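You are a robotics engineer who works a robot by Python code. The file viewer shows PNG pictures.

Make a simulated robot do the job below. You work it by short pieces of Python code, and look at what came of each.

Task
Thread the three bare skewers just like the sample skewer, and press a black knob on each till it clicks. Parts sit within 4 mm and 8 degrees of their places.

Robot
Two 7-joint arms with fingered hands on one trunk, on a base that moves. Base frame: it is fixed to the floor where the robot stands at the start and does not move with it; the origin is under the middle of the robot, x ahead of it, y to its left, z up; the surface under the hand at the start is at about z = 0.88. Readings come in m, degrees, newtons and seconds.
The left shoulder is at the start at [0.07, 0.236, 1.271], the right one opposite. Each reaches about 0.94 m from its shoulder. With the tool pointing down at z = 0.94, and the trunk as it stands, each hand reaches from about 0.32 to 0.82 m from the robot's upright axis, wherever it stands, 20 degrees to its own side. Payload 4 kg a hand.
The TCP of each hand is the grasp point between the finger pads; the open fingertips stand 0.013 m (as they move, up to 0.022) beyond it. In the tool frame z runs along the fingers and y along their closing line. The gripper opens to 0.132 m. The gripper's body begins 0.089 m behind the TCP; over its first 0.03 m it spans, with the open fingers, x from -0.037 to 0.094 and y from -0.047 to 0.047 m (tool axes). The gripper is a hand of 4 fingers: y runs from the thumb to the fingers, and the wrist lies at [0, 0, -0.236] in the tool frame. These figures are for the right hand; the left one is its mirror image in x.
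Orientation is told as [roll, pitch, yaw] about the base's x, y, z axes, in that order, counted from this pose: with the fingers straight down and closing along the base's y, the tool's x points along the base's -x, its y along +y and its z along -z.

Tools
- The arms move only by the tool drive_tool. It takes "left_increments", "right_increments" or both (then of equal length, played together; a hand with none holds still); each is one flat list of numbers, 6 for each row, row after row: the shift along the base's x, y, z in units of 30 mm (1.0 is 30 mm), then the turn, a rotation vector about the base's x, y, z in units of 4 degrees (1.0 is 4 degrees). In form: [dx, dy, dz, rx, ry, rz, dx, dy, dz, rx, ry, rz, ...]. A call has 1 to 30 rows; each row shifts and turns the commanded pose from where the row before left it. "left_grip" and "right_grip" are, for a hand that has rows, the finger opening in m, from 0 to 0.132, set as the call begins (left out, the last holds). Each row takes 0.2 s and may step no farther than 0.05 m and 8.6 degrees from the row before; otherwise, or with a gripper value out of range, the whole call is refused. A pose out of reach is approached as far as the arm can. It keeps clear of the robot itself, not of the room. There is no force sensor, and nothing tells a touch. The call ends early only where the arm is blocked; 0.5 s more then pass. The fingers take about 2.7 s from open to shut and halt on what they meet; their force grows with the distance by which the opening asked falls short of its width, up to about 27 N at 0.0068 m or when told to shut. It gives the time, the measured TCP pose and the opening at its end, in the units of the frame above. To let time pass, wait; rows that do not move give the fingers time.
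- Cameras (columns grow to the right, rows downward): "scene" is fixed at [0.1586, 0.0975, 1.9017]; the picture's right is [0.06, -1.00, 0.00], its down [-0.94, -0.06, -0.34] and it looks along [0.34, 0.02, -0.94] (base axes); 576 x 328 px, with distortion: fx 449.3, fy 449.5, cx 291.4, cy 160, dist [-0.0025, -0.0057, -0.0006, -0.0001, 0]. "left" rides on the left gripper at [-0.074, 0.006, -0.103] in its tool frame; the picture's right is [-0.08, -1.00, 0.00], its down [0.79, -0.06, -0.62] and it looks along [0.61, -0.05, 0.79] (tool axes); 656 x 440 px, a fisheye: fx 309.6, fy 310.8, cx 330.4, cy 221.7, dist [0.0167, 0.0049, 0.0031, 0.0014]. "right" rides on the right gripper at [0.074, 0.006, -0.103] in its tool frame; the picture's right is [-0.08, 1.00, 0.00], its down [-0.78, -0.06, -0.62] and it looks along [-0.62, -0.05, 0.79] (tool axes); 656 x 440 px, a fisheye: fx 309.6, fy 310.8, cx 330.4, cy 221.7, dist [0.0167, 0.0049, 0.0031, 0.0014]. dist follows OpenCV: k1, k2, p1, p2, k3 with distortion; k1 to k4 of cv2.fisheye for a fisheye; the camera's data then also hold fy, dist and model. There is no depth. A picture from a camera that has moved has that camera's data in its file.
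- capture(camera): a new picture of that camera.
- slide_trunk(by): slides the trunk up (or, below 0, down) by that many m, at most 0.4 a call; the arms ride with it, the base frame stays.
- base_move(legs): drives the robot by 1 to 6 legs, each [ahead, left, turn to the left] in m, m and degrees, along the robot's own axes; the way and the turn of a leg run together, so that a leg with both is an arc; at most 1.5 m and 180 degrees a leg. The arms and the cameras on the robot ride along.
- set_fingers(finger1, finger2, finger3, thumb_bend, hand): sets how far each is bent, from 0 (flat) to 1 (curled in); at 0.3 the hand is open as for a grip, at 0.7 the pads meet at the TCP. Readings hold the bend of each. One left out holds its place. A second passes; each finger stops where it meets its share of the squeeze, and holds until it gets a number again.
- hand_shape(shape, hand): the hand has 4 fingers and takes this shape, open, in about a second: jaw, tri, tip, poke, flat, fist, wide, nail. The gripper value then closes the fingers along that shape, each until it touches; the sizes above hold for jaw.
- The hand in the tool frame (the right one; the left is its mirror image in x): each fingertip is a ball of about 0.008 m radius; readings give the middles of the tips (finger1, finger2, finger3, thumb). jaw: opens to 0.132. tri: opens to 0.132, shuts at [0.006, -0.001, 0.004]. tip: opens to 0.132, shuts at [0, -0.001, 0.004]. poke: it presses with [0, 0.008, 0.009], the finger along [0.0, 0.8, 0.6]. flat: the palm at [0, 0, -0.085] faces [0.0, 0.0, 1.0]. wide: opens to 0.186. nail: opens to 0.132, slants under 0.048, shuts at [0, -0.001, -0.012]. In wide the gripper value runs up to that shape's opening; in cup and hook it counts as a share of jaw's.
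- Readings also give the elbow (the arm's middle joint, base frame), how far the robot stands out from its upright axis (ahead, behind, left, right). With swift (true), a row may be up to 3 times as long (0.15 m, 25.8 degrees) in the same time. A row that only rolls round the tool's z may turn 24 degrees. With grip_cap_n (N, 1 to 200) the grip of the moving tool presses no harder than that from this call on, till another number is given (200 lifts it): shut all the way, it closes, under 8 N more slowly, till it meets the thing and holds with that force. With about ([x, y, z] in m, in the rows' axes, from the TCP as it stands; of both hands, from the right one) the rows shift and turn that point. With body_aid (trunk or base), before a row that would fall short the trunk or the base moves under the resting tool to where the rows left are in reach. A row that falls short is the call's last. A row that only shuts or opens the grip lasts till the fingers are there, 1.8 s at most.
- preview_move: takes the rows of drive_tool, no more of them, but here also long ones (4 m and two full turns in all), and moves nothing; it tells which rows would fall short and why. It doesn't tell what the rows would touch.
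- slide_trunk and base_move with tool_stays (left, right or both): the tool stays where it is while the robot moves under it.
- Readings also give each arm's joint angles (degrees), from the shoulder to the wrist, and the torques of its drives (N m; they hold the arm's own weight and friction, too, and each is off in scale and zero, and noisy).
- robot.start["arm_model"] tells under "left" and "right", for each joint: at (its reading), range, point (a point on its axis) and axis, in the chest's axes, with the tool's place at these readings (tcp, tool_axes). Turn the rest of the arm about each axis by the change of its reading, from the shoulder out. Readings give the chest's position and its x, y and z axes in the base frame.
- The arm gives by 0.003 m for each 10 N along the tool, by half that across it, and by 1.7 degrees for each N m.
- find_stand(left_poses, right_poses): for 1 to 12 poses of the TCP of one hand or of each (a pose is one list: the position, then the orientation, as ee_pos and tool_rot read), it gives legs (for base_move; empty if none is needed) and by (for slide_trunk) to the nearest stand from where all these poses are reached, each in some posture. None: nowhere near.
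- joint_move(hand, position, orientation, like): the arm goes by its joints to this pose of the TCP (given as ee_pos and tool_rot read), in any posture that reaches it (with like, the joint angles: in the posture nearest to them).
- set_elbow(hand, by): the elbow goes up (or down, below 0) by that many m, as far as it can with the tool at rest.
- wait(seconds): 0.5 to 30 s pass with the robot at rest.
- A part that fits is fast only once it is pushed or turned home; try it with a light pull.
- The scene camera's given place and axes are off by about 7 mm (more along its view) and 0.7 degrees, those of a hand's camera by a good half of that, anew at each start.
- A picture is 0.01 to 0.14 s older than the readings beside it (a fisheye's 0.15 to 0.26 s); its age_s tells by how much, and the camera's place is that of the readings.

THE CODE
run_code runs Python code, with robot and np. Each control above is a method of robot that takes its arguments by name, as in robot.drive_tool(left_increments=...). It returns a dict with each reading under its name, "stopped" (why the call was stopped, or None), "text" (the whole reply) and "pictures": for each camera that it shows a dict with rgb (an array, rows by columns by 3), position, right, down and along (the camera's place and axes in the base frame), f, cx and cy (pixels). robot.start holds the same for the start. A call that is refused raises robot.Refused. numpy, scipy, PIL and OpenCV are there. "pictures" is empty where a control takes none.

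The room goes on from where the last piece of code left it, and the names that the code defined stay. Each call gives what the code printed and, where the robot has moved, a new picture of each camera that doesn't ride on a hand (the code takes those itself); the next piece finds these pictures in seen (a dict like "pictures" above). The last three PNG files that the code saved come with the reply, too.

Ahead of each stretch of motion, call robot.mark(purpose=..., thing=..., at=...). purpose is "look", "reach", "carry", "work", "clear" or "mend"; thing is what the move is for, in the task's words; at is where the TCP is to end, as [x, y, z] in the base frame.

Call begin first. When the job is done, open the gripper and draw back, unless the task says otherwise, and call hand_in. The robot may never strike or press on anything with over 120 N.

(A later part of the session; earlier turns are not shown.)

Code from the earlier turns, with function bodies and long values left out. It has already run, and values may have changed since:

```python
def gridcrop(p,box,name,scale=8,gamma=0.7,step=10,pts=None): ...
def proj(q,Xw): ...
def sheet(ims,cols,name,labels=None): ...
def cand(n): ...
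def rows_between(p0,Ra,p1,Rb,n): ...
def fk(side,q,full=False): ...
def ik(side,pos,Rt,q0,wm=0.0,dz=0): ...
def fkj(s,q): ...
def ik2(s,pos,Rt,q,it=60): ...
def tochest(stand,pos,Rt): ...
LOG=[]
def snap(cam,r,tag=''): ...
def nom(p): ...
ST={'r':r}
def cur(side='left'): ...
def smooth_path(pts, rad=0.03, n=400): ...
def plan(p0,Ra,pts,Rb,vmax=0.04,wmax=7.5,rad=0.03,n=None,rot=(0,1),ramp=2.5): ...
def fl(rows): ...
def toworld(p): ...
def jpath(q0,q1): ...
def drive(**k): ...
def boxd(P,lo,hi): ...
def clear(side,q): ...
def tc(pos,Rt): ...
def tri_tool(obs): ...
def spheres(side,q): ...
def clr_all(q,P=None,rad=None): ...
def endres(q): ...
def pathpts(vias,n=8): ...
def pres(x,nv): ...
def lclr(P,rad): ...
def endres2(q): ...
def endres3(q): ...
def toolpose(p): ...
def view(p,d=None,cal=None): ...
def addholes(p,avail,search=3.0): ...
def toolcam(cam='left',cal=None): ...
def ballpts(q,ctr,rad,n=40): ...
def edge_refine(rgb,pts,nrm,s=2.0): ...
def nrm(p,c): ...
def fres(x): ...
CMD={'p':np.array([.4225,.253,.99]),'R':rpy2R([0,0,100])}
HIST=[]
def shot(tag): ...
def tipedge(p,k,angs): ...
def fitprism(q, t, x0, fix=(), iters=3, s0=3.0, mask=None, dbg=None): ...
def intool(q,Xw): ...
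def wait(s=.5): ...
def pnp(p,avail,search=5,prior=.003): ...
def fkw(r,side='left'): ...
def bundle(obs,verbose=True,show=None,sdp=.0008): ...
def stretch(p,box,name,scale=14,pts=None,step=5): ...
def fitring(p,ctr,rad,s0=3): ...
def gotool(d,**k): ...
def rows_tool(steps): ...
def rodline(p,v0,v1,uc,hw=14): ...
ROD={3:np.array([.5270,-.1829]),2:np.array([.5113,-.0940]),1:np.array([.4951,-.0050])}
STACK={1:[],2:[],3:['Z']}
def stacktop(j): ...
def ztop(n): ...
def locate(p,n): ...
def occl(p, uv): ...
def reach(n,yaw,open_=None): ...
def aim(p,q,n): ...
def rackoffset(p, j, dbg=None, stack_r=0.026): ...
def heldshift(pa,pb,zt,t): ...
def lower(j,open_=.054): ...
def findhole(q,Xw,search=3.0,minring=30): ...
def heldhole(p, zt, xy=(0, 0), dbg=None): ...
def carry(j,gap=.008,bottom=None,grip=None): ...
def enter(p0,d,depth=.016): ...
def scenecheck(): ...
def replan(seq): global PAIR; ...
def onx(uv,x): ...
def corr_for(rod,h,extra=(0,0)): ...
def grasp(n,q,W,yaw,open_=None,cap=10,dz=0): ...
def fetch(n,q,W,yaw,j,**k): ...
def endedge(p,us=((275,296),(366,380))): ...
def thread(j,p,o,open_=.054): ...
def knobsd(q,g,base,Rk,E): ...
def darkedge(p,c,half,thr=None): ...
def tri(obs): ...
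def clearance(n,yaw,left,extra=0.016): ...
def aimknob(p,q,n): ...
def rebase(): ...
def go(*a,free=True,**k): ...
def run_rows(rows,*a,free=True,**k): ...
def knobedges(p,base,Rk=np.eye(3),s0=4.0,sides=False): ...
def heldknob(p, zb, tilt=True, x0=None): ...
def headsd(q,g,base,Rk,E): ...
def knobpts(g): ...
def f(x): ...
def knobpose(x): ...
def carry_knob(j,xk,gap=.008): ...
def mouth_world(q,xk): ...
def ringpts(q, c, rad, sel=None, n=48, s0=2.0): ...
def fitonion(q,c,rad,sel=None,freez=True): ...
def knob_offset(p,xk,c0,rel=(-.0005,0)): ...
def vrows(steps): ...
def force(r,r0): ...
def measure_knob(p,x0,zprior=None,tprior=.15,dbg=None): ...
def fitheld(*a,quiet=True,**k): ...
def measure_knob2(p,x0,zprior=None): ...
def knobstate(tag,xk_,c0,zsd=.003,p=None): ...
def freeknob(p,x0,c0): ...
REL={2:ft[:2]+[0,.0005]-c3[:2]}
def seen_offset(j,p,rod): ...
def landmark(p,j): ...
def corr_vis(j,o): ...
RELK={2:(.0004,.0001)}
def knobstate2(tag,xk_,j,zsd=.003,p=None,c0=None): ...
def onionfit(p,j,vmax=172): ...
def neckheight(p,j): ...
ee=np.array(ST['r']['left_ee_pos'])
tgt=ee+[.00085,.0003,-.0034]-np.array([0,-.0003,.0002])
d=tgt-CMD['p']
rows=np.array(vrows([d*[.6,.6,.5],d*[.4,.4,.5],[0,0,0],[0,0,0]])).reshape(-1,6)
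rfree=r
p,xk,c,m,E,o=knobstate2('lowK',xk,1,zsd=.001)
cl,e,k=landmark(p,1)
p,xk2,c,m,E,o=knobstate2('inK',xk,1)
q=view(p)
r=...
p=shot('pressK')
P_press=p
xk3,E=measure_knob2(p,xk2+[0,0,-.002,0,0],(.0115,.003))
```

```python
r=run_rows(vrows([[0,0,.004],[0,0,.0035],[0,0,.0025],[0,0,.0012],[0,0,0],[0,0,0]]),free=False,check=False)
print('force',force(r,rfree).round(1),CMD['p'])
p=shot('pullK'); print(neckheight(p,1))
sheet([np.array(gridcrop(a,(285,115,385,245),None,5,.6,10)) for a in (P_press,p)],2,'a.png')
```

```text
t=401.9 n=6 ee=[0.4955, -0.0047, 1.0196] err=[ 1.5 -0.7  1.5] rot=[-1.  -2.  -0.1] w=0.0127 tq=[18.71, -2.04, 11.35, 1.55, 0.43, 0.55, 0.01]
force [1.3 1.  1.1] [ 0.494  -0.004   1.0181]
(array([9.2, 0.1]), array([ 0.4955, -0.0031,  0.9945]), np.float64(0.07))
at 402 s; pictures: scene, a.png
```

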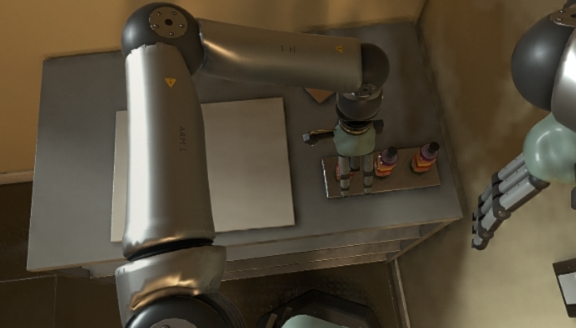

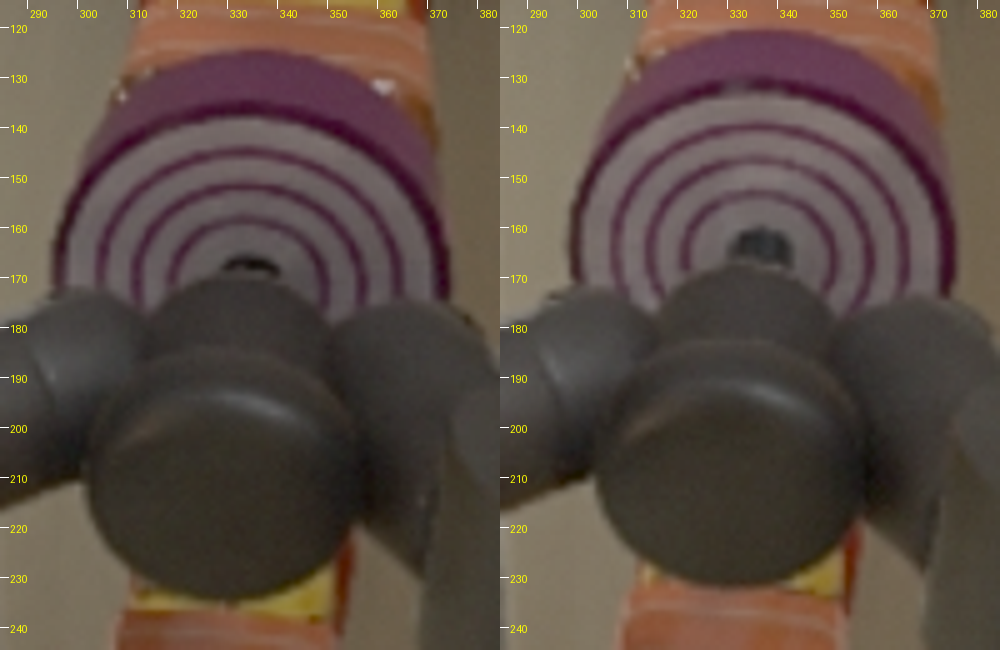

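```python
robot.mark(purpose='mend',thing='black knob',at=[float(v) for v in CMD['p']+[0,0,.017]])
r=run_rows(vrows([[0,0,.004],[0,0,.005],[0,0,.005],[0,0,.003],[0,0,0],[0,0,0]]),free=False,check=False); rfree=r
p,xk,c,m,E,o=knobstate2('overK',xk2,1,zsd=.002)
cl,e,k=landmark(p,1); print('landmark',cl,e,k,'rod by REL - mouth',((cl[:2]+REL[1]-m[:2])*1000).round(1))
q=view(p); print('lean',np.degrees((q['Rt']@knobpose(xk)[1][:,2])[:2]).round(1), CMD['p'], r['left_fingertips'])
gridcrop(p,(270,90,400,245),'a.png',6,.6,10,np.r_[E,proj(q,[c,[*(c[:2]+RELK[1]),c[2]+.01],[*(c[:2]+RELK[1]),c[2]+.022]])])
for h in HIST:
    if h[0][1]<.02 and h[0][2]<1.012 and h[0][2]>1.0: print(h[3]['time'],(h[0]*1000).round(1),(h[1]*1000).round(1),h[3]['left_joint torques'],h[3]['left_fingertips'][1],h[3]['left_fingertips'][3])
```

```text
t=403.2 n=6 ee=[0.4937, -0.004, 1.0359] err=[-0.3  0.   0.8] rot=[-0.9 -1.9 -0.2] w=0.0127 tq=[19.44, -0.95, 10.97, 1.07, 0.19, 0.2, -0.02]
mouth [ 1.2 -1.1 13.5] tilt [ 4.6 -6.2] sd [0.1 0.1 0.2] [0.4 0.5] cost 21.9
onion [ 0.4948 -0.0031  0.9934] 0.42 35 mouth [ 0.494  -0.005   1.0221] rod-mouth [0.8 0.9] mouth above onion 28.7
landmark [ 0.5105 -0.0934  0.9928] 0.56 30 rod by REL - mouth [0.9 0.1]
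lean [ 0.6 -3.8] [ 0.494  -0.004   1.0351] [[-0.0229, 0.0764, 0.0045], [0.0002, 0.013, 0.0037], [0.0233, 0.0779, 0.0045], [-0.0002, -0.0152, 0.0032]]
29.6 [ 525.8 -183.3 1011. ] [ 1.1 -1.2 -0.6] [21.75, -0.14, 10.23, -0.02, 0.35, 0.13, 0.15] [-0.0011, 0.0257, 0.0053] [0.0006, -0.027, 0.0028]
147.3 [ 528.  -183.8 1008.9] [-0.6 -0.3  5. ] [18.32, 1.71, 6.55, -0.89, 0.29, -0.66, 0.0] [-0.0004, 0.0134, 0.0046] [0.0, -0.0135, 0.0015]
148.4 [ 527.5 -182.3 1004.9] [ 1.2 -1.7  9.3] [14.14, -0.4, 4.08, 0.23, -0.12, -0.19, 0.02] [-0.0004, 0.0134, 0.0046] [0.0, -0.0135, 0.0015]
272.3 [ 510.   -92.9 1005.5] [ 0.7 -0.6  8.4] [13.35, -1.85, 4.04, 0.24, 0.24, -0.25, 0.01] [0.0, 0.0141, 0.0034] [0.0001, -0.0135, 0.0015]
387.6 [ 492.6   -6.3 1005.8] [ 1.7 -3.9  5.4] [13.51, -0.36, 3.98, 1.82, -1.7, 0.73, -0.02] [0.0004, 0.0109, 0.0036] [-0.0002, -0.0131, 0.0005]
400.5 [ 494.    -4.  1006.9] [ 1.8 -1.2  5.9] [12.43, -3.56, 6.81, 2.19, 1.23, 0.46, 0.08] [0.0002, 0.013, 0.0037] [0.001, -0.0142, 0.0028]
at 403 s; pictures: scene, a.png
```

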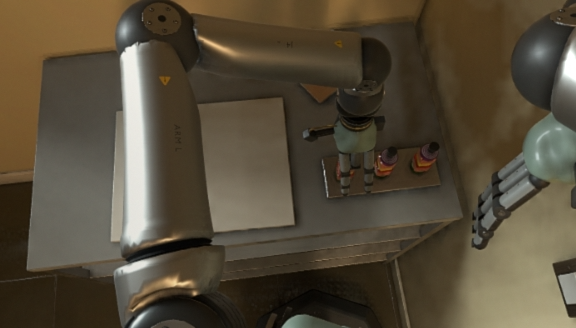

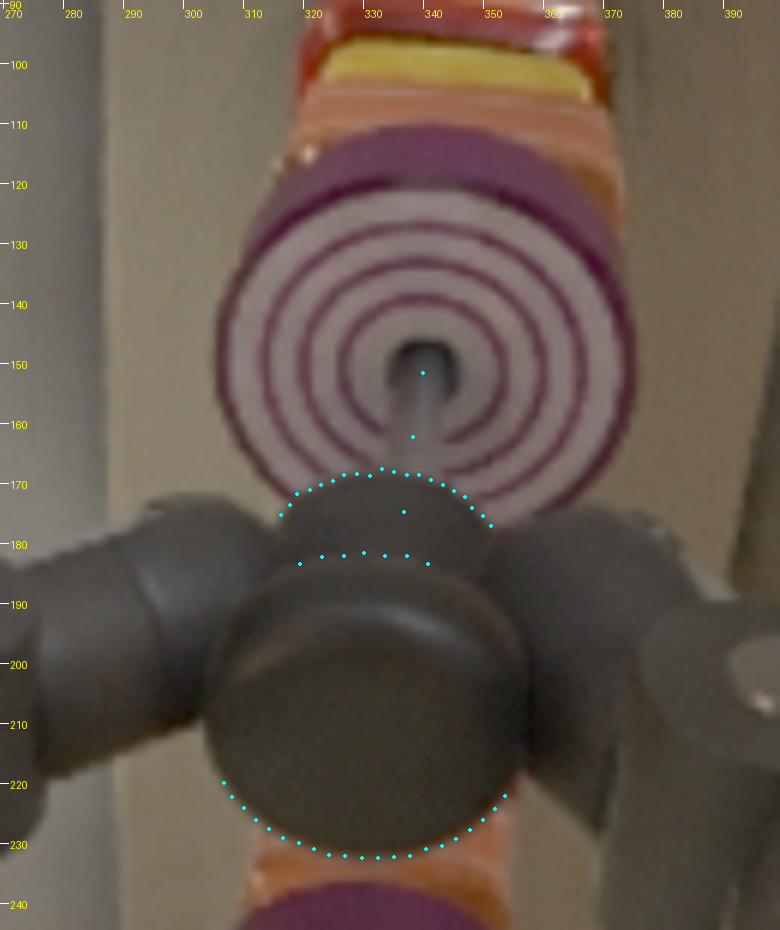

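```python
d=np.array([.0005,.0004,-.0036])
r=run_rows(vrows([d*[.6,.6,.5],d*[.4,.4,.5],[0,0,0],[0,0,0]]),free=False); rfree=r
p,xk,c,m,E,o=knobstate2('lowK',xk,1,zsd=.001)
cl,e,k=landmark(p,1); print('landmark',cl,e,k,'rod by REL - mouth',((cl[:2]+REL[1]-m[:2])*1000).round(1))
q=view(p); print('lean',np.degrees((q['Rt']@knobpose(xk)[1][:,2])[:2]).round(1),CMD['p'])
gridcrop(p,(270,90,400,245),'a.png',6,.6,10,np.r_[E,proj(q,[c,[*(c[:2]+RELK[1]),c[2]+.01],[*(c[:2]+RELK[1]),c[2]+.022]])])
```

```text
t=404.1 n=4 ee=[0.494, -0.0043, 1.0334] err=[-0.5 -0.7  1.9] rot=[-0.9 -2.  -0.2] w=0.0127 tq=[19.08, -0.84, 11.01, 1.17, 0.25, 0.27, 0.04]
mouth [ 1.  -1.2 13.2] tilt [ 4.5 -5.7] sd [0.1 0.1 0.2] [0.4 0.4] cost 23.6
onion [ 0.4944 -0.0043  0.9935] 0.07 34 mouth [ 0.4945 -0.0056  1.0193] rod-mouth [-0.1  0.3] mouth above onion 25.8
landmark [ 0.5103 -0.0947  0.9929] 0.64 31 rod by REL - mouth [ 0.2 -0.5]
lean [ 0.5 -3.4] [ 0.4945 -0.0036  1.0315]
at 404 s; pictures: scene, a.png
```

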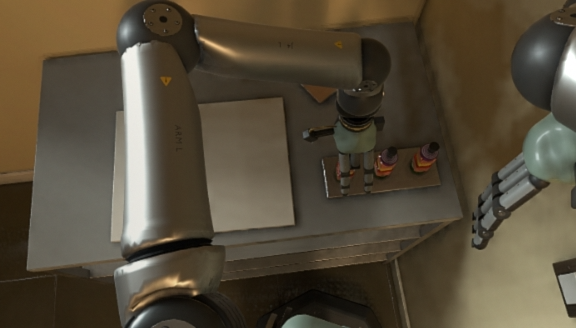

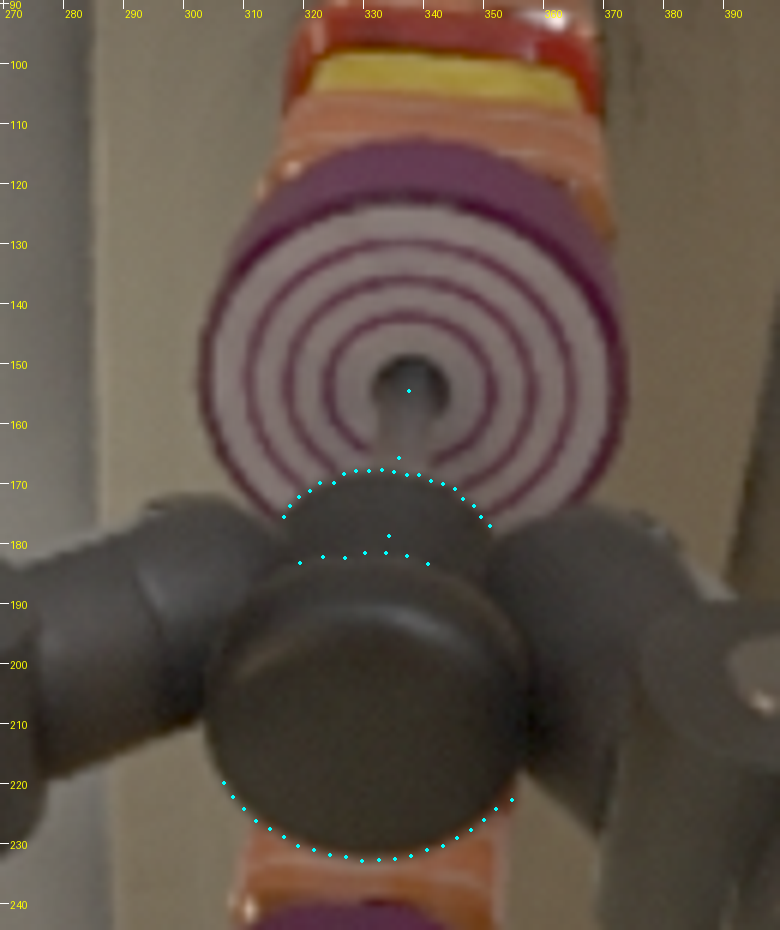

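```python
robot.mark(purpose='work',thing='black knob',at=[.4942,-.0044,1.013])
r=run_rows(vrows([[0,-.0002,-.0018],[0,0,-.0024],[0,0,-.0024],[0,0,-.002],[0,0,0]]),free=False)
F=force(r,rfree); print('force',F.round(1),CMD['p'])
assert F[2]<5 and r['left_ee_pos'][2]<1.0258
rin=r
r=run_rows(vrows([[-.0003,-.0006,-.003],[0,0,-.003],[0,0,-.003],[0,0,-.0025],[0,0,-.0015],[0,0,0]]),grip=0.0,cap=27,free=False,check=False)
print('force',force(r,rfree).round(1),force(r,rin).round(1),CMD['p'])
p=shot('pressK'); P_half=p; print(neckheight(p,1))
gridcrop(p,(270,90,400,255),'a.png',6,.6,10)
```

```text
t=405.2 n=5 ee=[0.4954, -0.0046, 1.0241] err=[ 0.9 -0.8  1.2] rot=[-0.9 -1.9 -0.2] w=0.0127 tq=[18.95, -1.52, 10.59, 1.14, 0.35, 0.13, 0.03]
force [-0.4  0.4  1.5] [ 0.4945 -0.0038  1.0229]
t=406.5 n=6 ee=[0.4947, -0.0038, 1.0144] err=[0.5 0.6 4.5] rot=[-1.  -2.  -0.2] w=0.0133 tq=[14.73, -3.14, 9.09, 1.23, 1.35, 0.11, 0.1]
force [-0.1  4.2 12. ] [ 0.4  3.8 10.5] [ 0.4942 -0.0044  1.0099]
(array([11.9, -0.1]), array([ 0.4936, -0.0028,  0.9924]), np.float64(0.29))
at 407 s; pictures: scene, a.png
```

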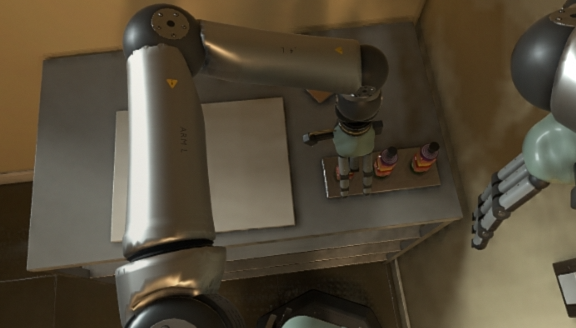

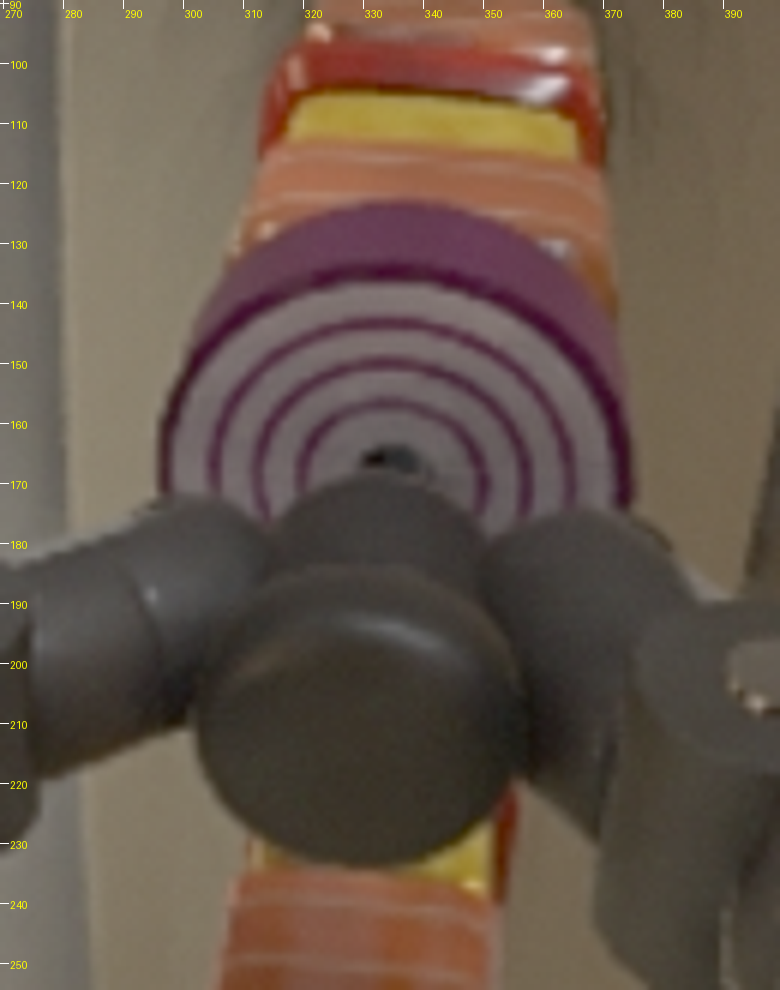

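```python
r=run_rows(vrows([[0,.0006,-.002],[0,.0003,-.002],[0,0,-.001],[0,0,0]]),free=False,check=False)
print('force',force(r,rfree).round(1),force(r,rin).round(1),CMD['p'])
p=shot('pressK'); P_press=p; print(neckheight(p,1))
sheet([np.array(gridcrop(a,(285,115,385,245),None,5,.6,10)) for a in (P_half,p)],2,'a.png')
```

```text
t=407.4 n=4 ee=[0.4952, -0.0038, 1.0123] err=[ 1.  -0.3  7.4] rot=[-1.1 -2.2 -0.2] w=0.0135 tq=[11.44, -2.23, 5.65, 1.81, 0.95, 0.28, 0.08]
force [ 1.2  3.2 20.1] [ 1.6  2.8 18.6] [ 0.4942 -0.0035  1.0049]
(array([10.6, -0.1]), array([ 0.4951, -0.0029,  0.9924]), np.float64(0.01))
at 407 s; pictures: scene, a.png
```

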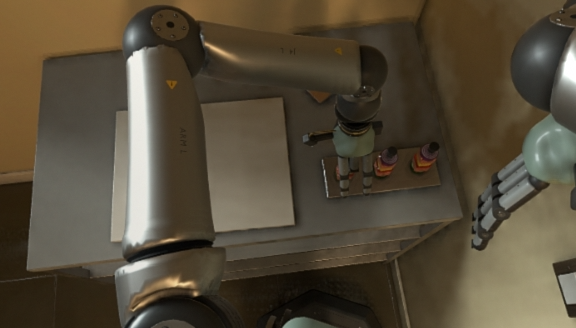

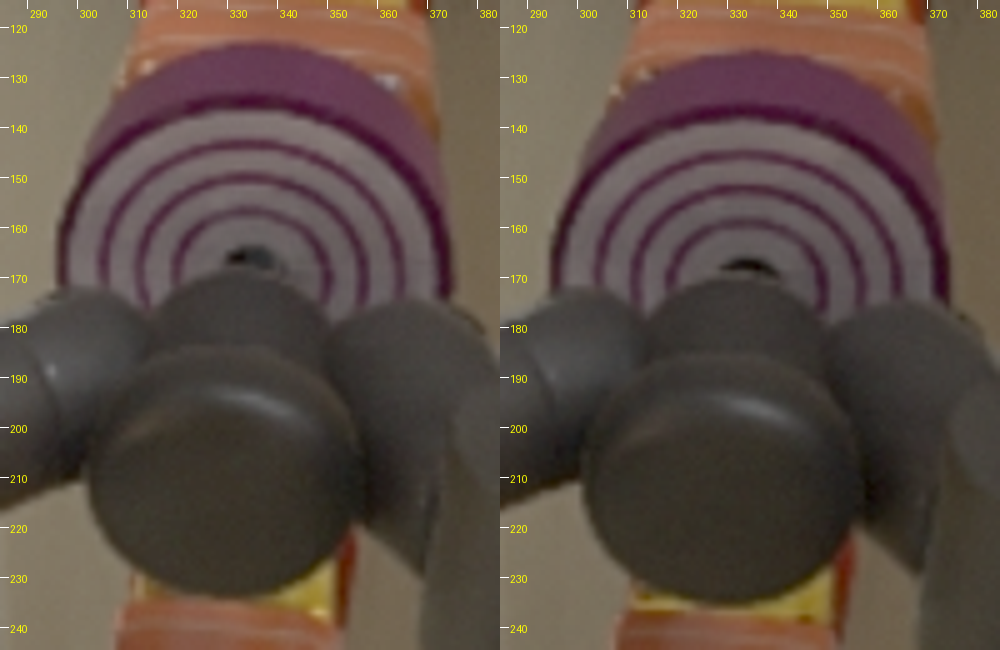

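```python
r=run_rows(vrows([[0,.0002,-.0012],[0,.0002,-.001],[0,0,0]]),free=False,check=False)
F=force(r,rfree); print('force',F.round(1),force(r,rin).round(1),CMD['p'])
p=shot('pressK'); P_press2=p; print(neckheight(p,1))
if abs(F[1])<6:
    r=run_rows(vrows([[0,0,.004],[0,0,.0035],[0,0,.0025],[0,0,.001],[0,0,0],[0,0,0]]),grip=0.0,cap=14,free=False,check=False)
    print('force',force(r,rfree).round(1),force(r,rin).round(1),CMD['p'])
    p=shot('easeK'); P_ease=p; print(neckheight(p,1))
sheet([np.array(gridcrop(a,(285,115,385,245),None,5,.6,10)) for a in (P_press2,p)],2,'a.png')
```

```text
t=408.1 n=3 ee=[0.4957, -0.0034, 1.0127] err=[ 1.5 -0.3 10. ] rot=[-1.1 -2.2 -0.2] w=0.0142 tq=[10.49, -1.5, 3.57, 1.58, 0.58, -0.3, 0.04]
force [-0.6  2.1 25. ] [-0.2  1.7 23.5] [ 0.4942 -0.0031  1.0027]
(array([10.4,  0.1]), array([ 0.4952, -0.0029,  0.9933]), np.float64(0.07))
t=409.4 n=6 ee=[0.4954, -0.004, 1.0157] err=[ 1.2 -0.9  2. ] rot=[-1. -2. -0.] w=0.0135 tq=[16.99, -1.67, 9.61, 2.1, -0.07, 0.81, -0.03]
force [ 2.5 -0.7  2.7] [ 2.9 -1.1  1.2] [ 0.4942 -0.0031  1.0137]
(array([10.5,  0. ]), array([ 0.4947, -0.0034,  0.994 ]), np.float64(0.25))
at 409 s; pictures: scene, a.png
```

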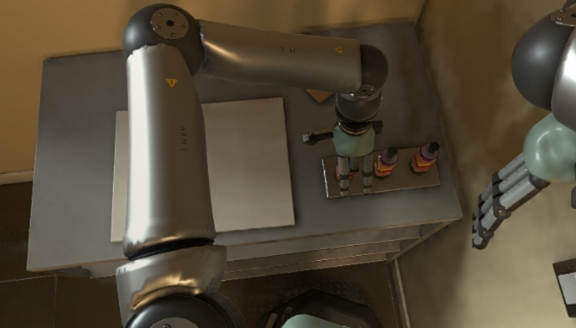

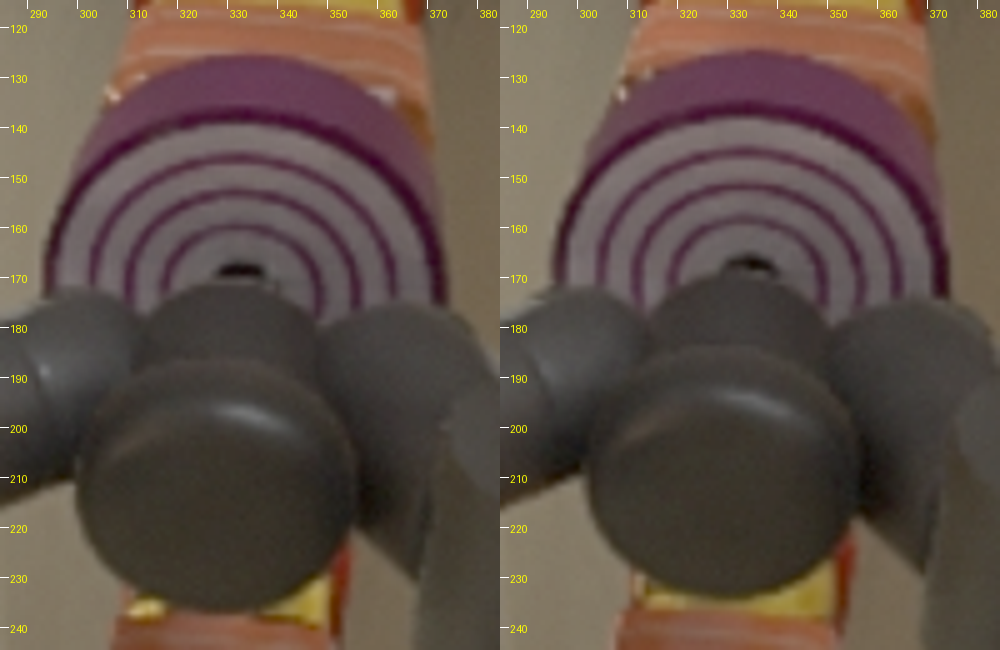

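```python
r=run_rows(vrows([[0,0,.0013],[0,0,.0012],[0,0,0],[0,0,0]]),free=False,check=False)
print('force',force(r,rfree).round(1),force(r,rin).round(1),CMD['p'])
p=shot('pullK'); P_pull=p; print(neckheight(p,1))
sheet([np.array(gridcrop(a,(285,115,385,245),None,5,.6,10)) for a in (P_ease,p)],2,'a.png')
```

```text
t=410.3 n=4 ee=[0.4956, -0.0038, 1.0151] err=[ 1.4 -0.7 -1.1] rot=[-0.8 -2.  -0.1] w=0.013 tq=[18.67, -0.82, 10.69, 1.78, -0.3, 1.1, -0.03]
force [ 3.1 -1.7 -2.5] [ 3.5 -2.1 -4. ] [ 0.4942 -0.0031  1.0162]
(array([10.6, -0. ]), array([ 0.4951, -0.0037,  0.9932]), np.float64(0.17))
at 410 s; pictures: scene, a.png
```

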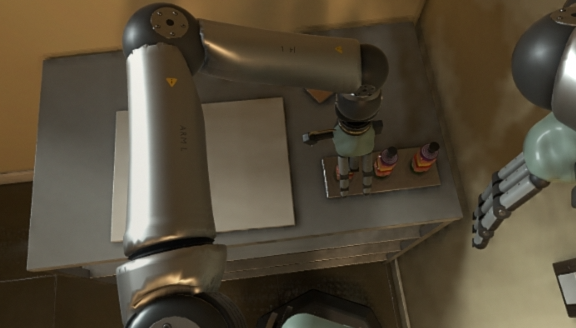

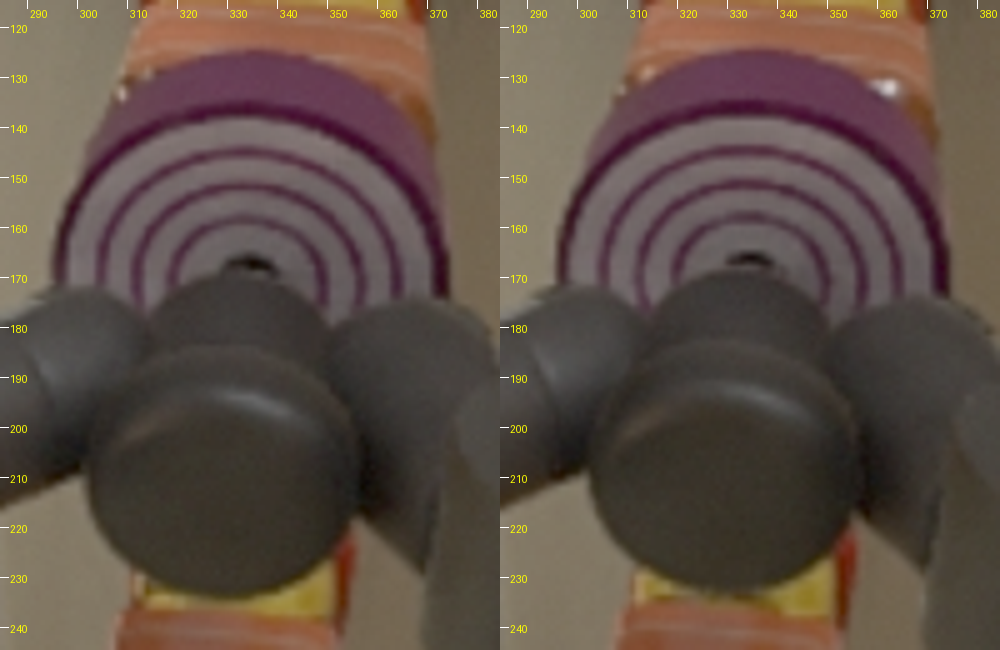

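```python
r=run_rows(vrows([[.0006,-.0003,.0003],[.0005,-.0003,.0003],[0,0,0],[0,0,0]]),free=False,check=False)
print('force',force(r,rfree).round(1),force(r,rin).round(1),CMD['p'])
p=shot('pullK'); print(neckheight(p,1))
sheet([np.array(gridcrop(a,(285,115,385,245),None,5,.6,10)) for a in (P_pull,p)],2,'a.png')
```

```text
t=411.2 n=4 ee=[0.4958, -0.0038, 1.0154] err=[ 0.5 -0.1 -1.4] rot=[-0.8 -1.9 -0.1] w=0.0129 tq=[20.82, -0.45, 12.07, 1.72, -0.35, 0.47, 0.02]
force [ 0.8 -2.1 -6. ] [ 1.2 -2.5 -7.5] [ 0.4953 -0.0037  1.0168]
(array([10.6,  0. ]), array([ 0.4952, -0.0038,  0.9933]), np.float64(0.14))
at 411 s; pictures: scene, a.png
```

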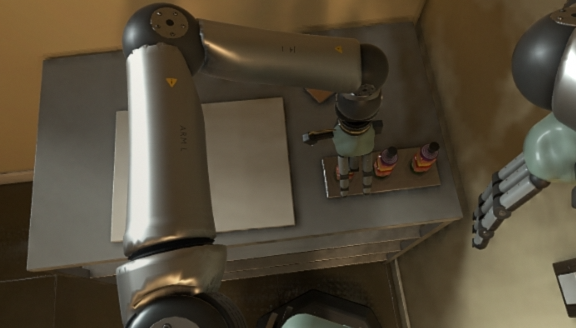

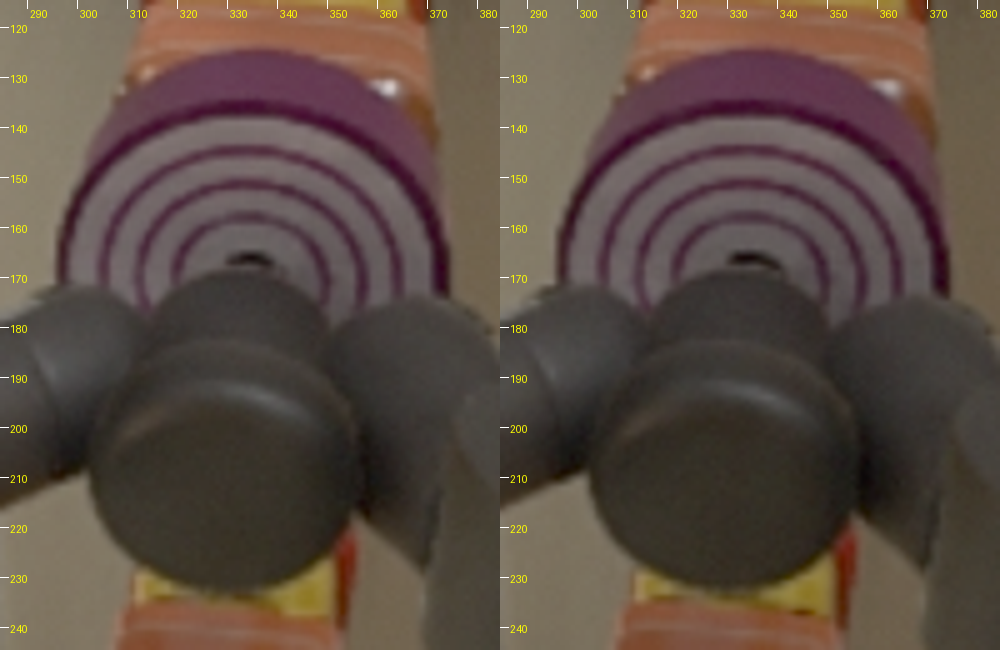

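```python
robot.mark(purpose='clear',thing='black knob',at=[.495,-.004,1.06])
r=run_rows(vrows([[0,0,-.0025],[0,0,0]]),grip=.054,free=False,check=False,cap=10); r=wait(); STACK[1].append('K')
p=shot('relK'); P_rel1=p; print(neckheight(p,1), r['left_grip_width']); c,e,k=onionfit(p,1)
x_,c,m,E=freeknob(p,[0,-.001,.012,.07,-.03],c)
ids=[pp for pp in LOG if pp['tag'] in ('relK',) or (pp['tag'] in('freeK','regrip') and pp['ee'][1]>-.05)]
print([(pp['id'],pp['tag'],pp['ee'].tolist(),pp['rpy'].tolist()) for pp in ids])
sheet([np.array(gridcrop(a,(295,135,375,245),None,4,.6,10)) for a in ids],5,'a.png')
```

```text
t=412.1 n=2 ee=[0.4963, -0.0043, 1.0138] err=[ 1.  -0.6 -0.5] rot=[-0.8 -1.9 -0.1] w=0.0158 tq=[18.5, -1.66, 11.11, 0.59, 0.36, 0.11, 0.06]
wait t=412.7 ee=[0.4962, -0.0044, 1.0136] err=[ 0.9 -0.7 -0.7] rot=[-0.8 -1.9 -0.1] w=0.0517 q=[94.5, 30.9, -113.3, 104.3, -65.8, 2.7, 6.3]
(array([10.3,  0.2]), array([ 0.495 , -0.0044,  0.9928]), np.float64(0.35)) 0.0517
mouth [-0.8  0.1  7.9] tilt [3.8 4.4] sd [0.2 0.1 0.4] [0.2 0.6] cost 55.5
onion [ 0.495  -0.0045  0.9925] 0.29 23 mouth [ 0.495  -0.0044  1.0059] rod-mouth [-0.5 -0.1] mouth above onion 13.4
lean deg [-0.3  6.7] top [ 0.4949 -0.0019  1.0275]
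[(58, 'relK', [0.5271, -0.1816, 1.0168], [3.7, 0.3, 100.2]), (96, 'relK', [0.5097, -0.0935, 1.0158], [5.3, 1.1, 99.8]), (134, 'freeK', [0.4921, -0.0055, 1.0199], [6.5, 1.1, 100.0]), (135, 'regrip', [0.4929, -0.0042, 1.0179], [6.5, 1.1, 100.0]), (151, 'relK', [0.4962, -0.0044, 1.0136], [4.6, 2.2, 99.9])]
at 413 s; pictures: scene, a.png
```

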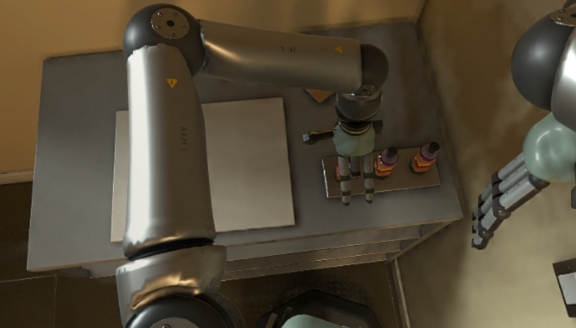

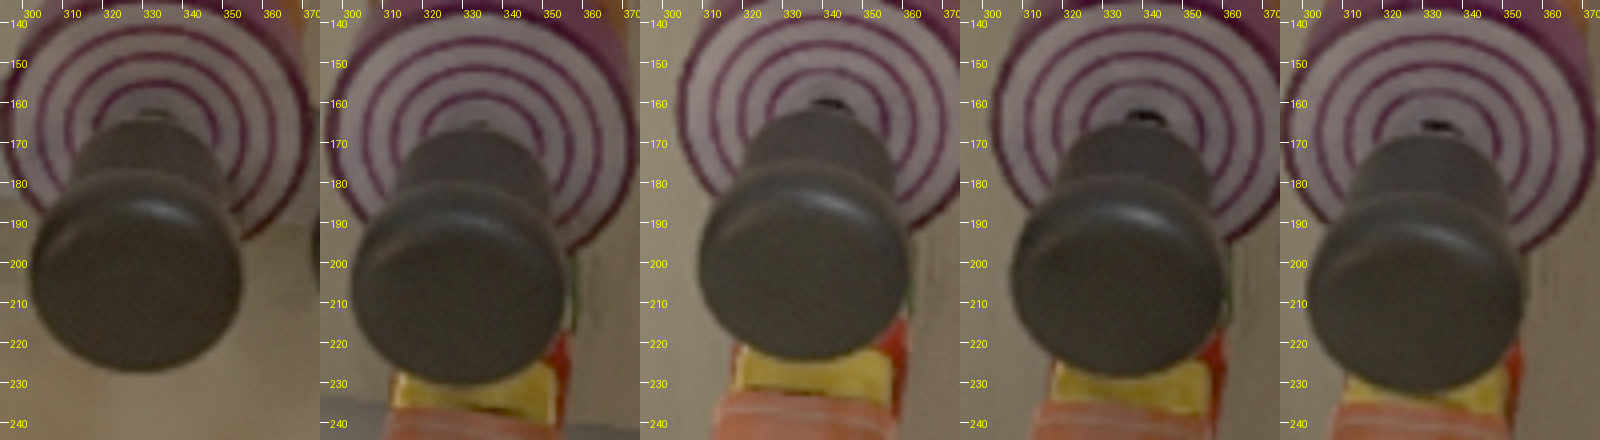

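```python
from scipy.ndimage import map_coordinates, gaussian_filter
def rect(p,j,h,span=.016,n=320):
    c,e,k=onionfit(p,j); q=view(p)
    g=np.linspace(-span,span,n); X,Y=np.meshgrid(c[0]+g,c[1]-g)
    uv=proj(q,np.c_[X.ravel(),Y.ravel(),np.full(X.size,c[2]+h)])
    im=np.stack([map_coordinates(p['rgb'][...,i].astype(float),[uv[:,1],uv[:,0]],order=3) for i in range(3)],-1).reshape(n,n,3)
    return im,c
def prof(p,j):
    c,e,k=onionfit(p,j); q=view(p); u=proj(q,c)[0]; g=p['rgb'].astype(float)[...,1]
    out=[]
    # column through the onion centre: inner ring minimum, and neck edge left and right of the hole
    vs=np.arange(u[1]-20,u[1]-8,.1); ln=np.mean([map_coordinates(g,[vs,np.full_like(vs,u[0]+du)],order=3) for du in (-2,-1,0,1,2)],0); vr=vs[ln.argmin()]
    for du in (-10,7):
        vs=np.arange(u[1]-9,u[1]+4,.1); ln=np.mean([map_coordinates(g,[vs,np.full_like(vs,u[0]+du+e_)],order=3) for e_ in (-.5,.5)],0); out.append(vs[np.gradient(ln).argmin()]-vr)
    vs=np.arange(u[1]+52,u[1]+72,.1); ln=np.mean([map_coordinates(g,[vs,np.full_like(vs,u[0]+du)],order=3) for du in (-5,-4,-3,-2)],0); vb=vs[np.gradient(ln).argmax()]
    return np.round([vr,*out,vb-vr],1),c
for pp in LOG:
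    if pp['tag'] in('pressK','pressK2','pullK','relK','easeK','freeK','regrip') and pp['id']>54:
        j=min(ROD,key=lambda j:abs(ROD[j][1]-pp['ee'][1])); a,c=prof(pp,j); print(pp['id'],pp['tag'],j,'cam over onion',round((view(pp)['c'][2]-c[2])*1000,1),a)
sheet([np.array(stretch(LOG[i],(305,148,360,192),None,9)) for i in (94,95,96,148,150,151)],3,'a.png')
```

```text
55 pressK 3 cam over onion 127.4 [153.7  10.9  12.3  76.1]
56 pressK2 3 cam over onion 125.6 [155.7  10.6  11.9  74.9]
57 pullK 3 cam over onion 128.9 [153.6  10.   11.1  73.3]
58 relK 3 cam over onion 130.1 [155.5  10.5  11.7  72.4]
94 pressK 2 cam over onion 125.4 [159.7   9.    9.2  73.7]
95 pullK 2 cam over onion 128.4 [158.1   9.3   9.5  71.5]
96 relK 2 cam over onion 128.3 [151.7  15.8  16.9  79. ]
132 pressK 1 cam over onion 122.4 [148.   10.5   8.8  78.3]
133 pullK 1 cam over onion 130.4 [137.5  19.1  21.   79.3]
134 freeK 1 cam over onion 131.6 [145.6  17.8  16.2  79.7]
135 regrip 1 cam over onion 129.6 [148.2  17.8  19.4  81.2]
137 pullK 1 cam over onion 132.7 [153.5  14.9  10.1  80.1]
141 pressK 1 cam over onion 123.4 [152.   18.3  19.6  82.9]
142 pullK 1 cam over onion 128.5 [153.3  15.3  17.   79.1]
145 pressK 1 cam over onion 124.9 [150.2  19.8  21.4  84.4]
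146 pressK 1 cam over onion 123.1 [152.4  19.   16.1  83.8]
147 pressK 1 cam over onion 121.9 [153.4  18.2  16.9  84.2]
148 easeK 1 cam over onion 124.4 [151.9  17.9  19.6  82.7]
149 pullK 1 cam over onion 125.7 [151.5  17.8  16.1  83.1]
150 pullK 1 cam over onion 126.0 [151.2  17.6  16.3  83.4]
151 relK 1 cam over onion 124.9 [150.8  17.8  16.5  83.8]
at 413 s; pictures: a.png
```

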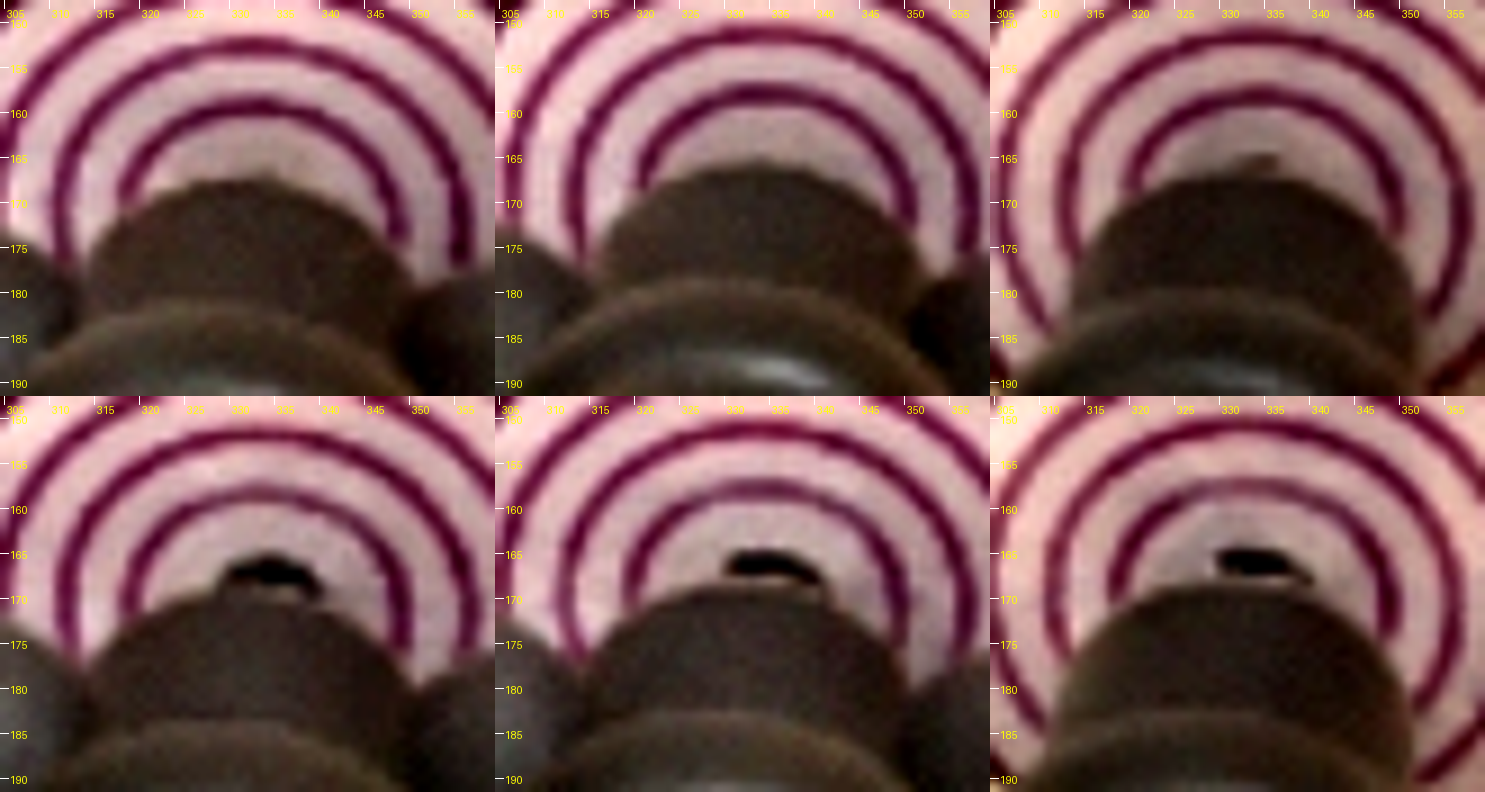

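```python
p=P_rel1; q=view(p); c1,e,k=onionfit(p,1); cl,e,k=landmark(p,1); print(c1,cl)
K2=np.r_[.5106,-.0940,.9932+.0206]
tcp=K2-CMD['R']@np.array([.0002,-.0012,.0022]); print(tcp,CMD['p'])
robot.mark(purpose='reach',thing='black knob',at=[float(v) for v in tcp])
Rb=CMD['R'].copy(); c0=CMD['p'].copy(); goal=tcp-np.array([.0005,-.0003,.0005])
r=go([(c0+goal)/2+[0,0,.004],goal],Rb=Rb,vmax=.025,rad=.03,ramp=2,pad=2,grip=.04,free=False); rfree=r
p=shot('regrip'); c,e,k=onionfit(p,2); q=view(p); kt=intool(q,np.r_[c[:2]+RELK[2],c[2]+.0206]); print('knob waist in tool',(kt*1000).round(1),neckheight(p,2))
gridcrop(p,(270,100,410,260),'a.png',6,.6,10)
```

```text
[ 0.495  -0.0044  0.9928] [ 0.5108 -0.094   0.9926]
[ 0.5096 -0.0939  1.0161] [ 0.4953 -0.0037  1.0143]
t=414.5 n=8 ee=[0.5095, -0.0929, 1.0144] err=[ 0.4  0.7 -1.2] rot=[-0.8 -1.9 -0.1] w=0.0403 q=[93.2, 16.6, -111.6, 90.5, -66.3, 6.9, 8.0]
knob waist in tool [ 0.2 -1.4  1.3] (array([11.1, -0.5]), array([ 0.5103, -0.0935,  0.9926]), np.float64(0.05))
at 415 s; pictures: scene, a.png
```

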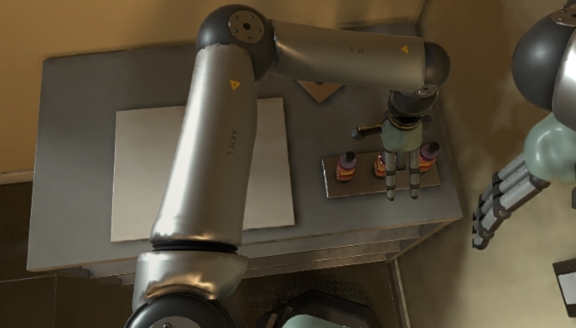

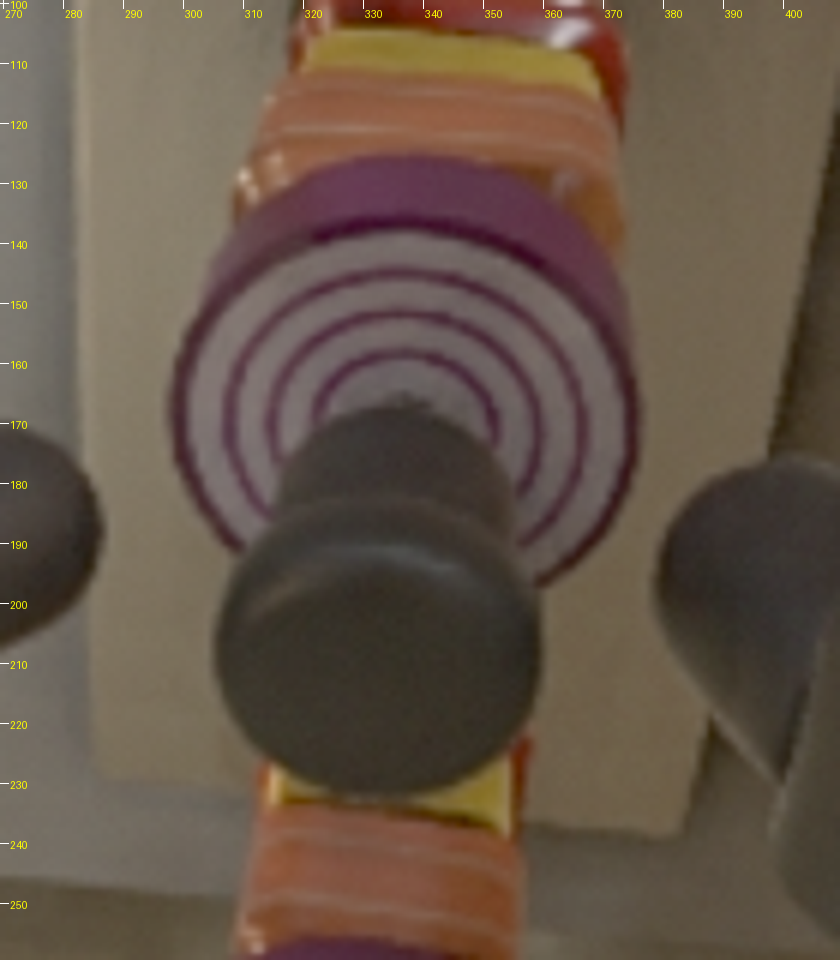

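```python
robot.mark(purpose='work',thing='black knob',at=[float(v) for v in CMD['p']+[0,0,.002]])
Pa=p
r=run_rows(np.zeros((1,6)),grip=0.0,cap=14,free=False,check=False)
if r['left_grip_width']>.019: r=wait()
F=force(r,rfree); print('force',F.round(1)); P0=shot('pinchK'); print(neckheight(P0,2))
if F[2]>-3:
    dz=np.clip((4+F[2])/2500,.0008,.002)
    r=run_rows(vrows([[0,0,dz/2],[0,0,dz/2],[0,0,0],[0,0,0]]),free=False,check=False)
    print('force',force(r,rfree).round(1),CMD['p'])
p=shot('pullK'); print(neckheight(p,2))
sheet([np.array(gridcrop(a,(285,115,385,245),None,5,.6,10)) for a in (Pa,P0,p)],3,'a.png')
```

```text
t=416.2 n=1 ee=[0.5096, -0.0928, 1.0145] err=[ 0.5  0.8 -1.1] rot=[-0.8 -2.  -0.1] w=0.0142 tq=[20.64, -1.4, 10.98, 0.46, 0.43, 0.16, -0.04]
force [-0.1  0.2 -0.3]
(array([11.1, -0.6]), array([ 0.5105, -0.0935,  0.9926]), np.float64(0.06))
t=417.3 n=4 ee=[0.5101, -0.0933, 1.0166] err=[ 1.   0.3 -0.5] rot=[-0.8 -2.  -0.1] w=0.0142 tq=[20.46, -0.92, 11.64, 0.86, 0.5, 0.39, 0.06]
force [ 0.8  0.4 -1.4] [ 0.5091 -0.0936  1.0171]
(array([10.7,  0.7]), array([ 0.5109, -0.0932,  0.9933]), np.float64(0.03))
at 417 s; pictures: scene, a.png
```

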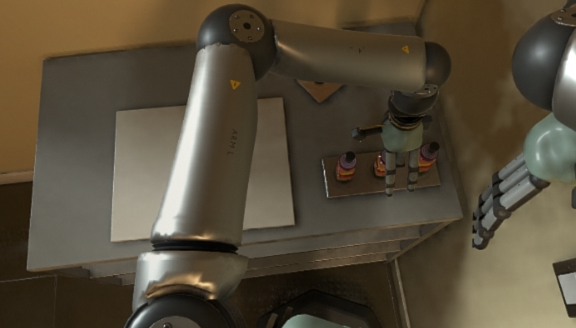

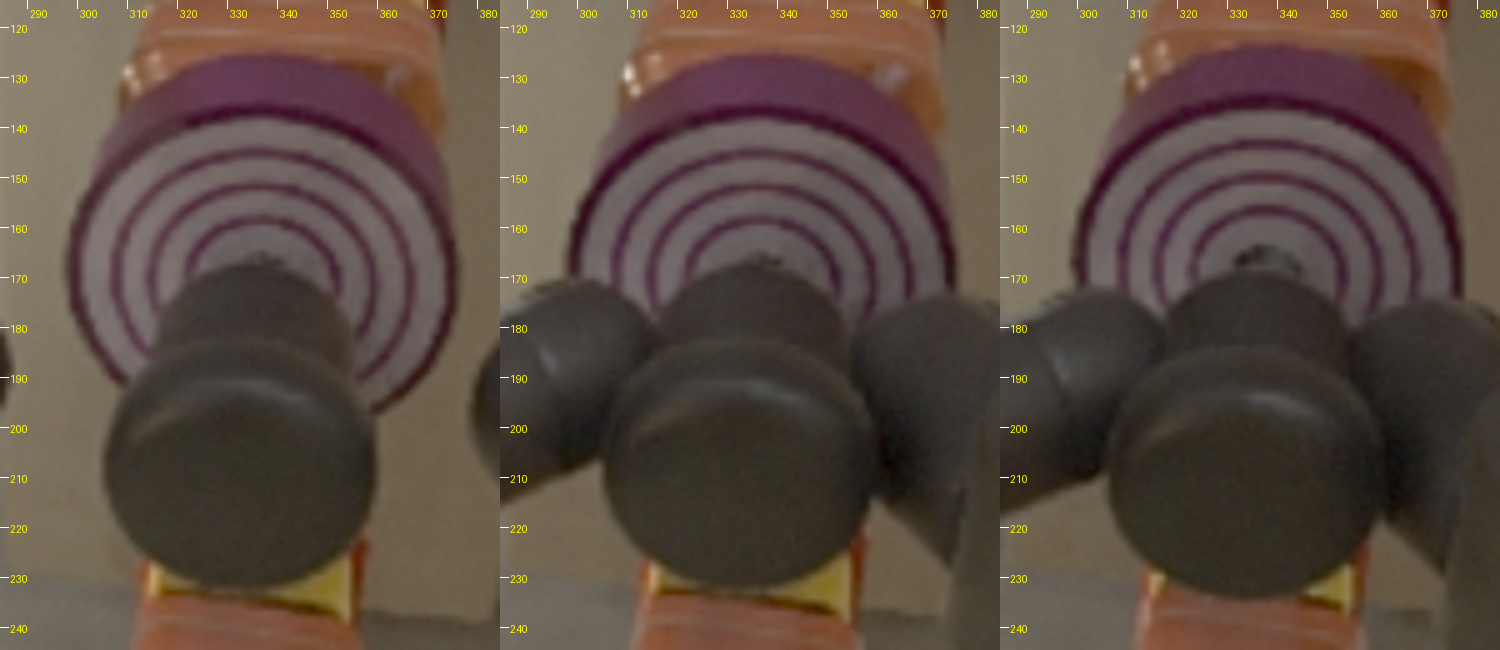

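```python
robot.mark(purpose='mend',thing='black knob',at=[float(v) for v in CMD['p']+[0,0,.0155]])
r=run_rows(vrows([[0.0003,0,.0035],[0,0,.0045],[0,0,.0045],[0,0,.003],[0,0,0],[0,0,0]]),free=False,check=False); rfree=r
p,xk,c,m,E,o=knobstate2('overK',np.array([.0006,-.0016,.012,.08,-.04]),2,zsd=.002)
cl,e,k=landmark(p,2); print('landmark',cl,e,k,'rod by REL - mouth',((cl[:2]+REL[2]-m[:2])*1000).round(1))
q=view(p); print('lean',np.degrees((q['Rt']@knobpose(xk)[1][:,2])[:2]).round(1), CMD['p'])
gridcrop(p,(270,90,400,245),'a.png',6,.6,10,np.r_[E,proj(q,[c,[*(c[:2]+RELK[2]),c[2]+.01],[*(c[:2]+RELK[2]),c[2]+.022]])])
```

```text
t=418.6 n=6 ee=[0.5087, -0.0942, 1.033] err=[-0.7 -0.6  0.4] rot=[-0.8 -1.9 -0.1] w=0.0142 tq=[20.73, -0.53, 11.18, 0.18, 0.22, 0.2, 0.0]
mouth [ 0.3 -1.8 11.6] tilt [ 2.9 -7.3] sd [0.1 0.1 0.2] [0.4 0.5] cost 27.5
onion [ 0.5111 -0.0937  0.9935] 0.48 34 mouth [ 0.5105 -0.095   1.0211] rod-mouth [1.1 1.4] mouth above onion 27.6
landmark [ 0.5276 -0.1817  0.9928] 0.7 32 rod by REL - mouth [1.1 1.4]
lean [ 2.5 -4.8] [ 0.5094 -0.0936  1.0326]
at 419 s; pictures: scene, a.png
```

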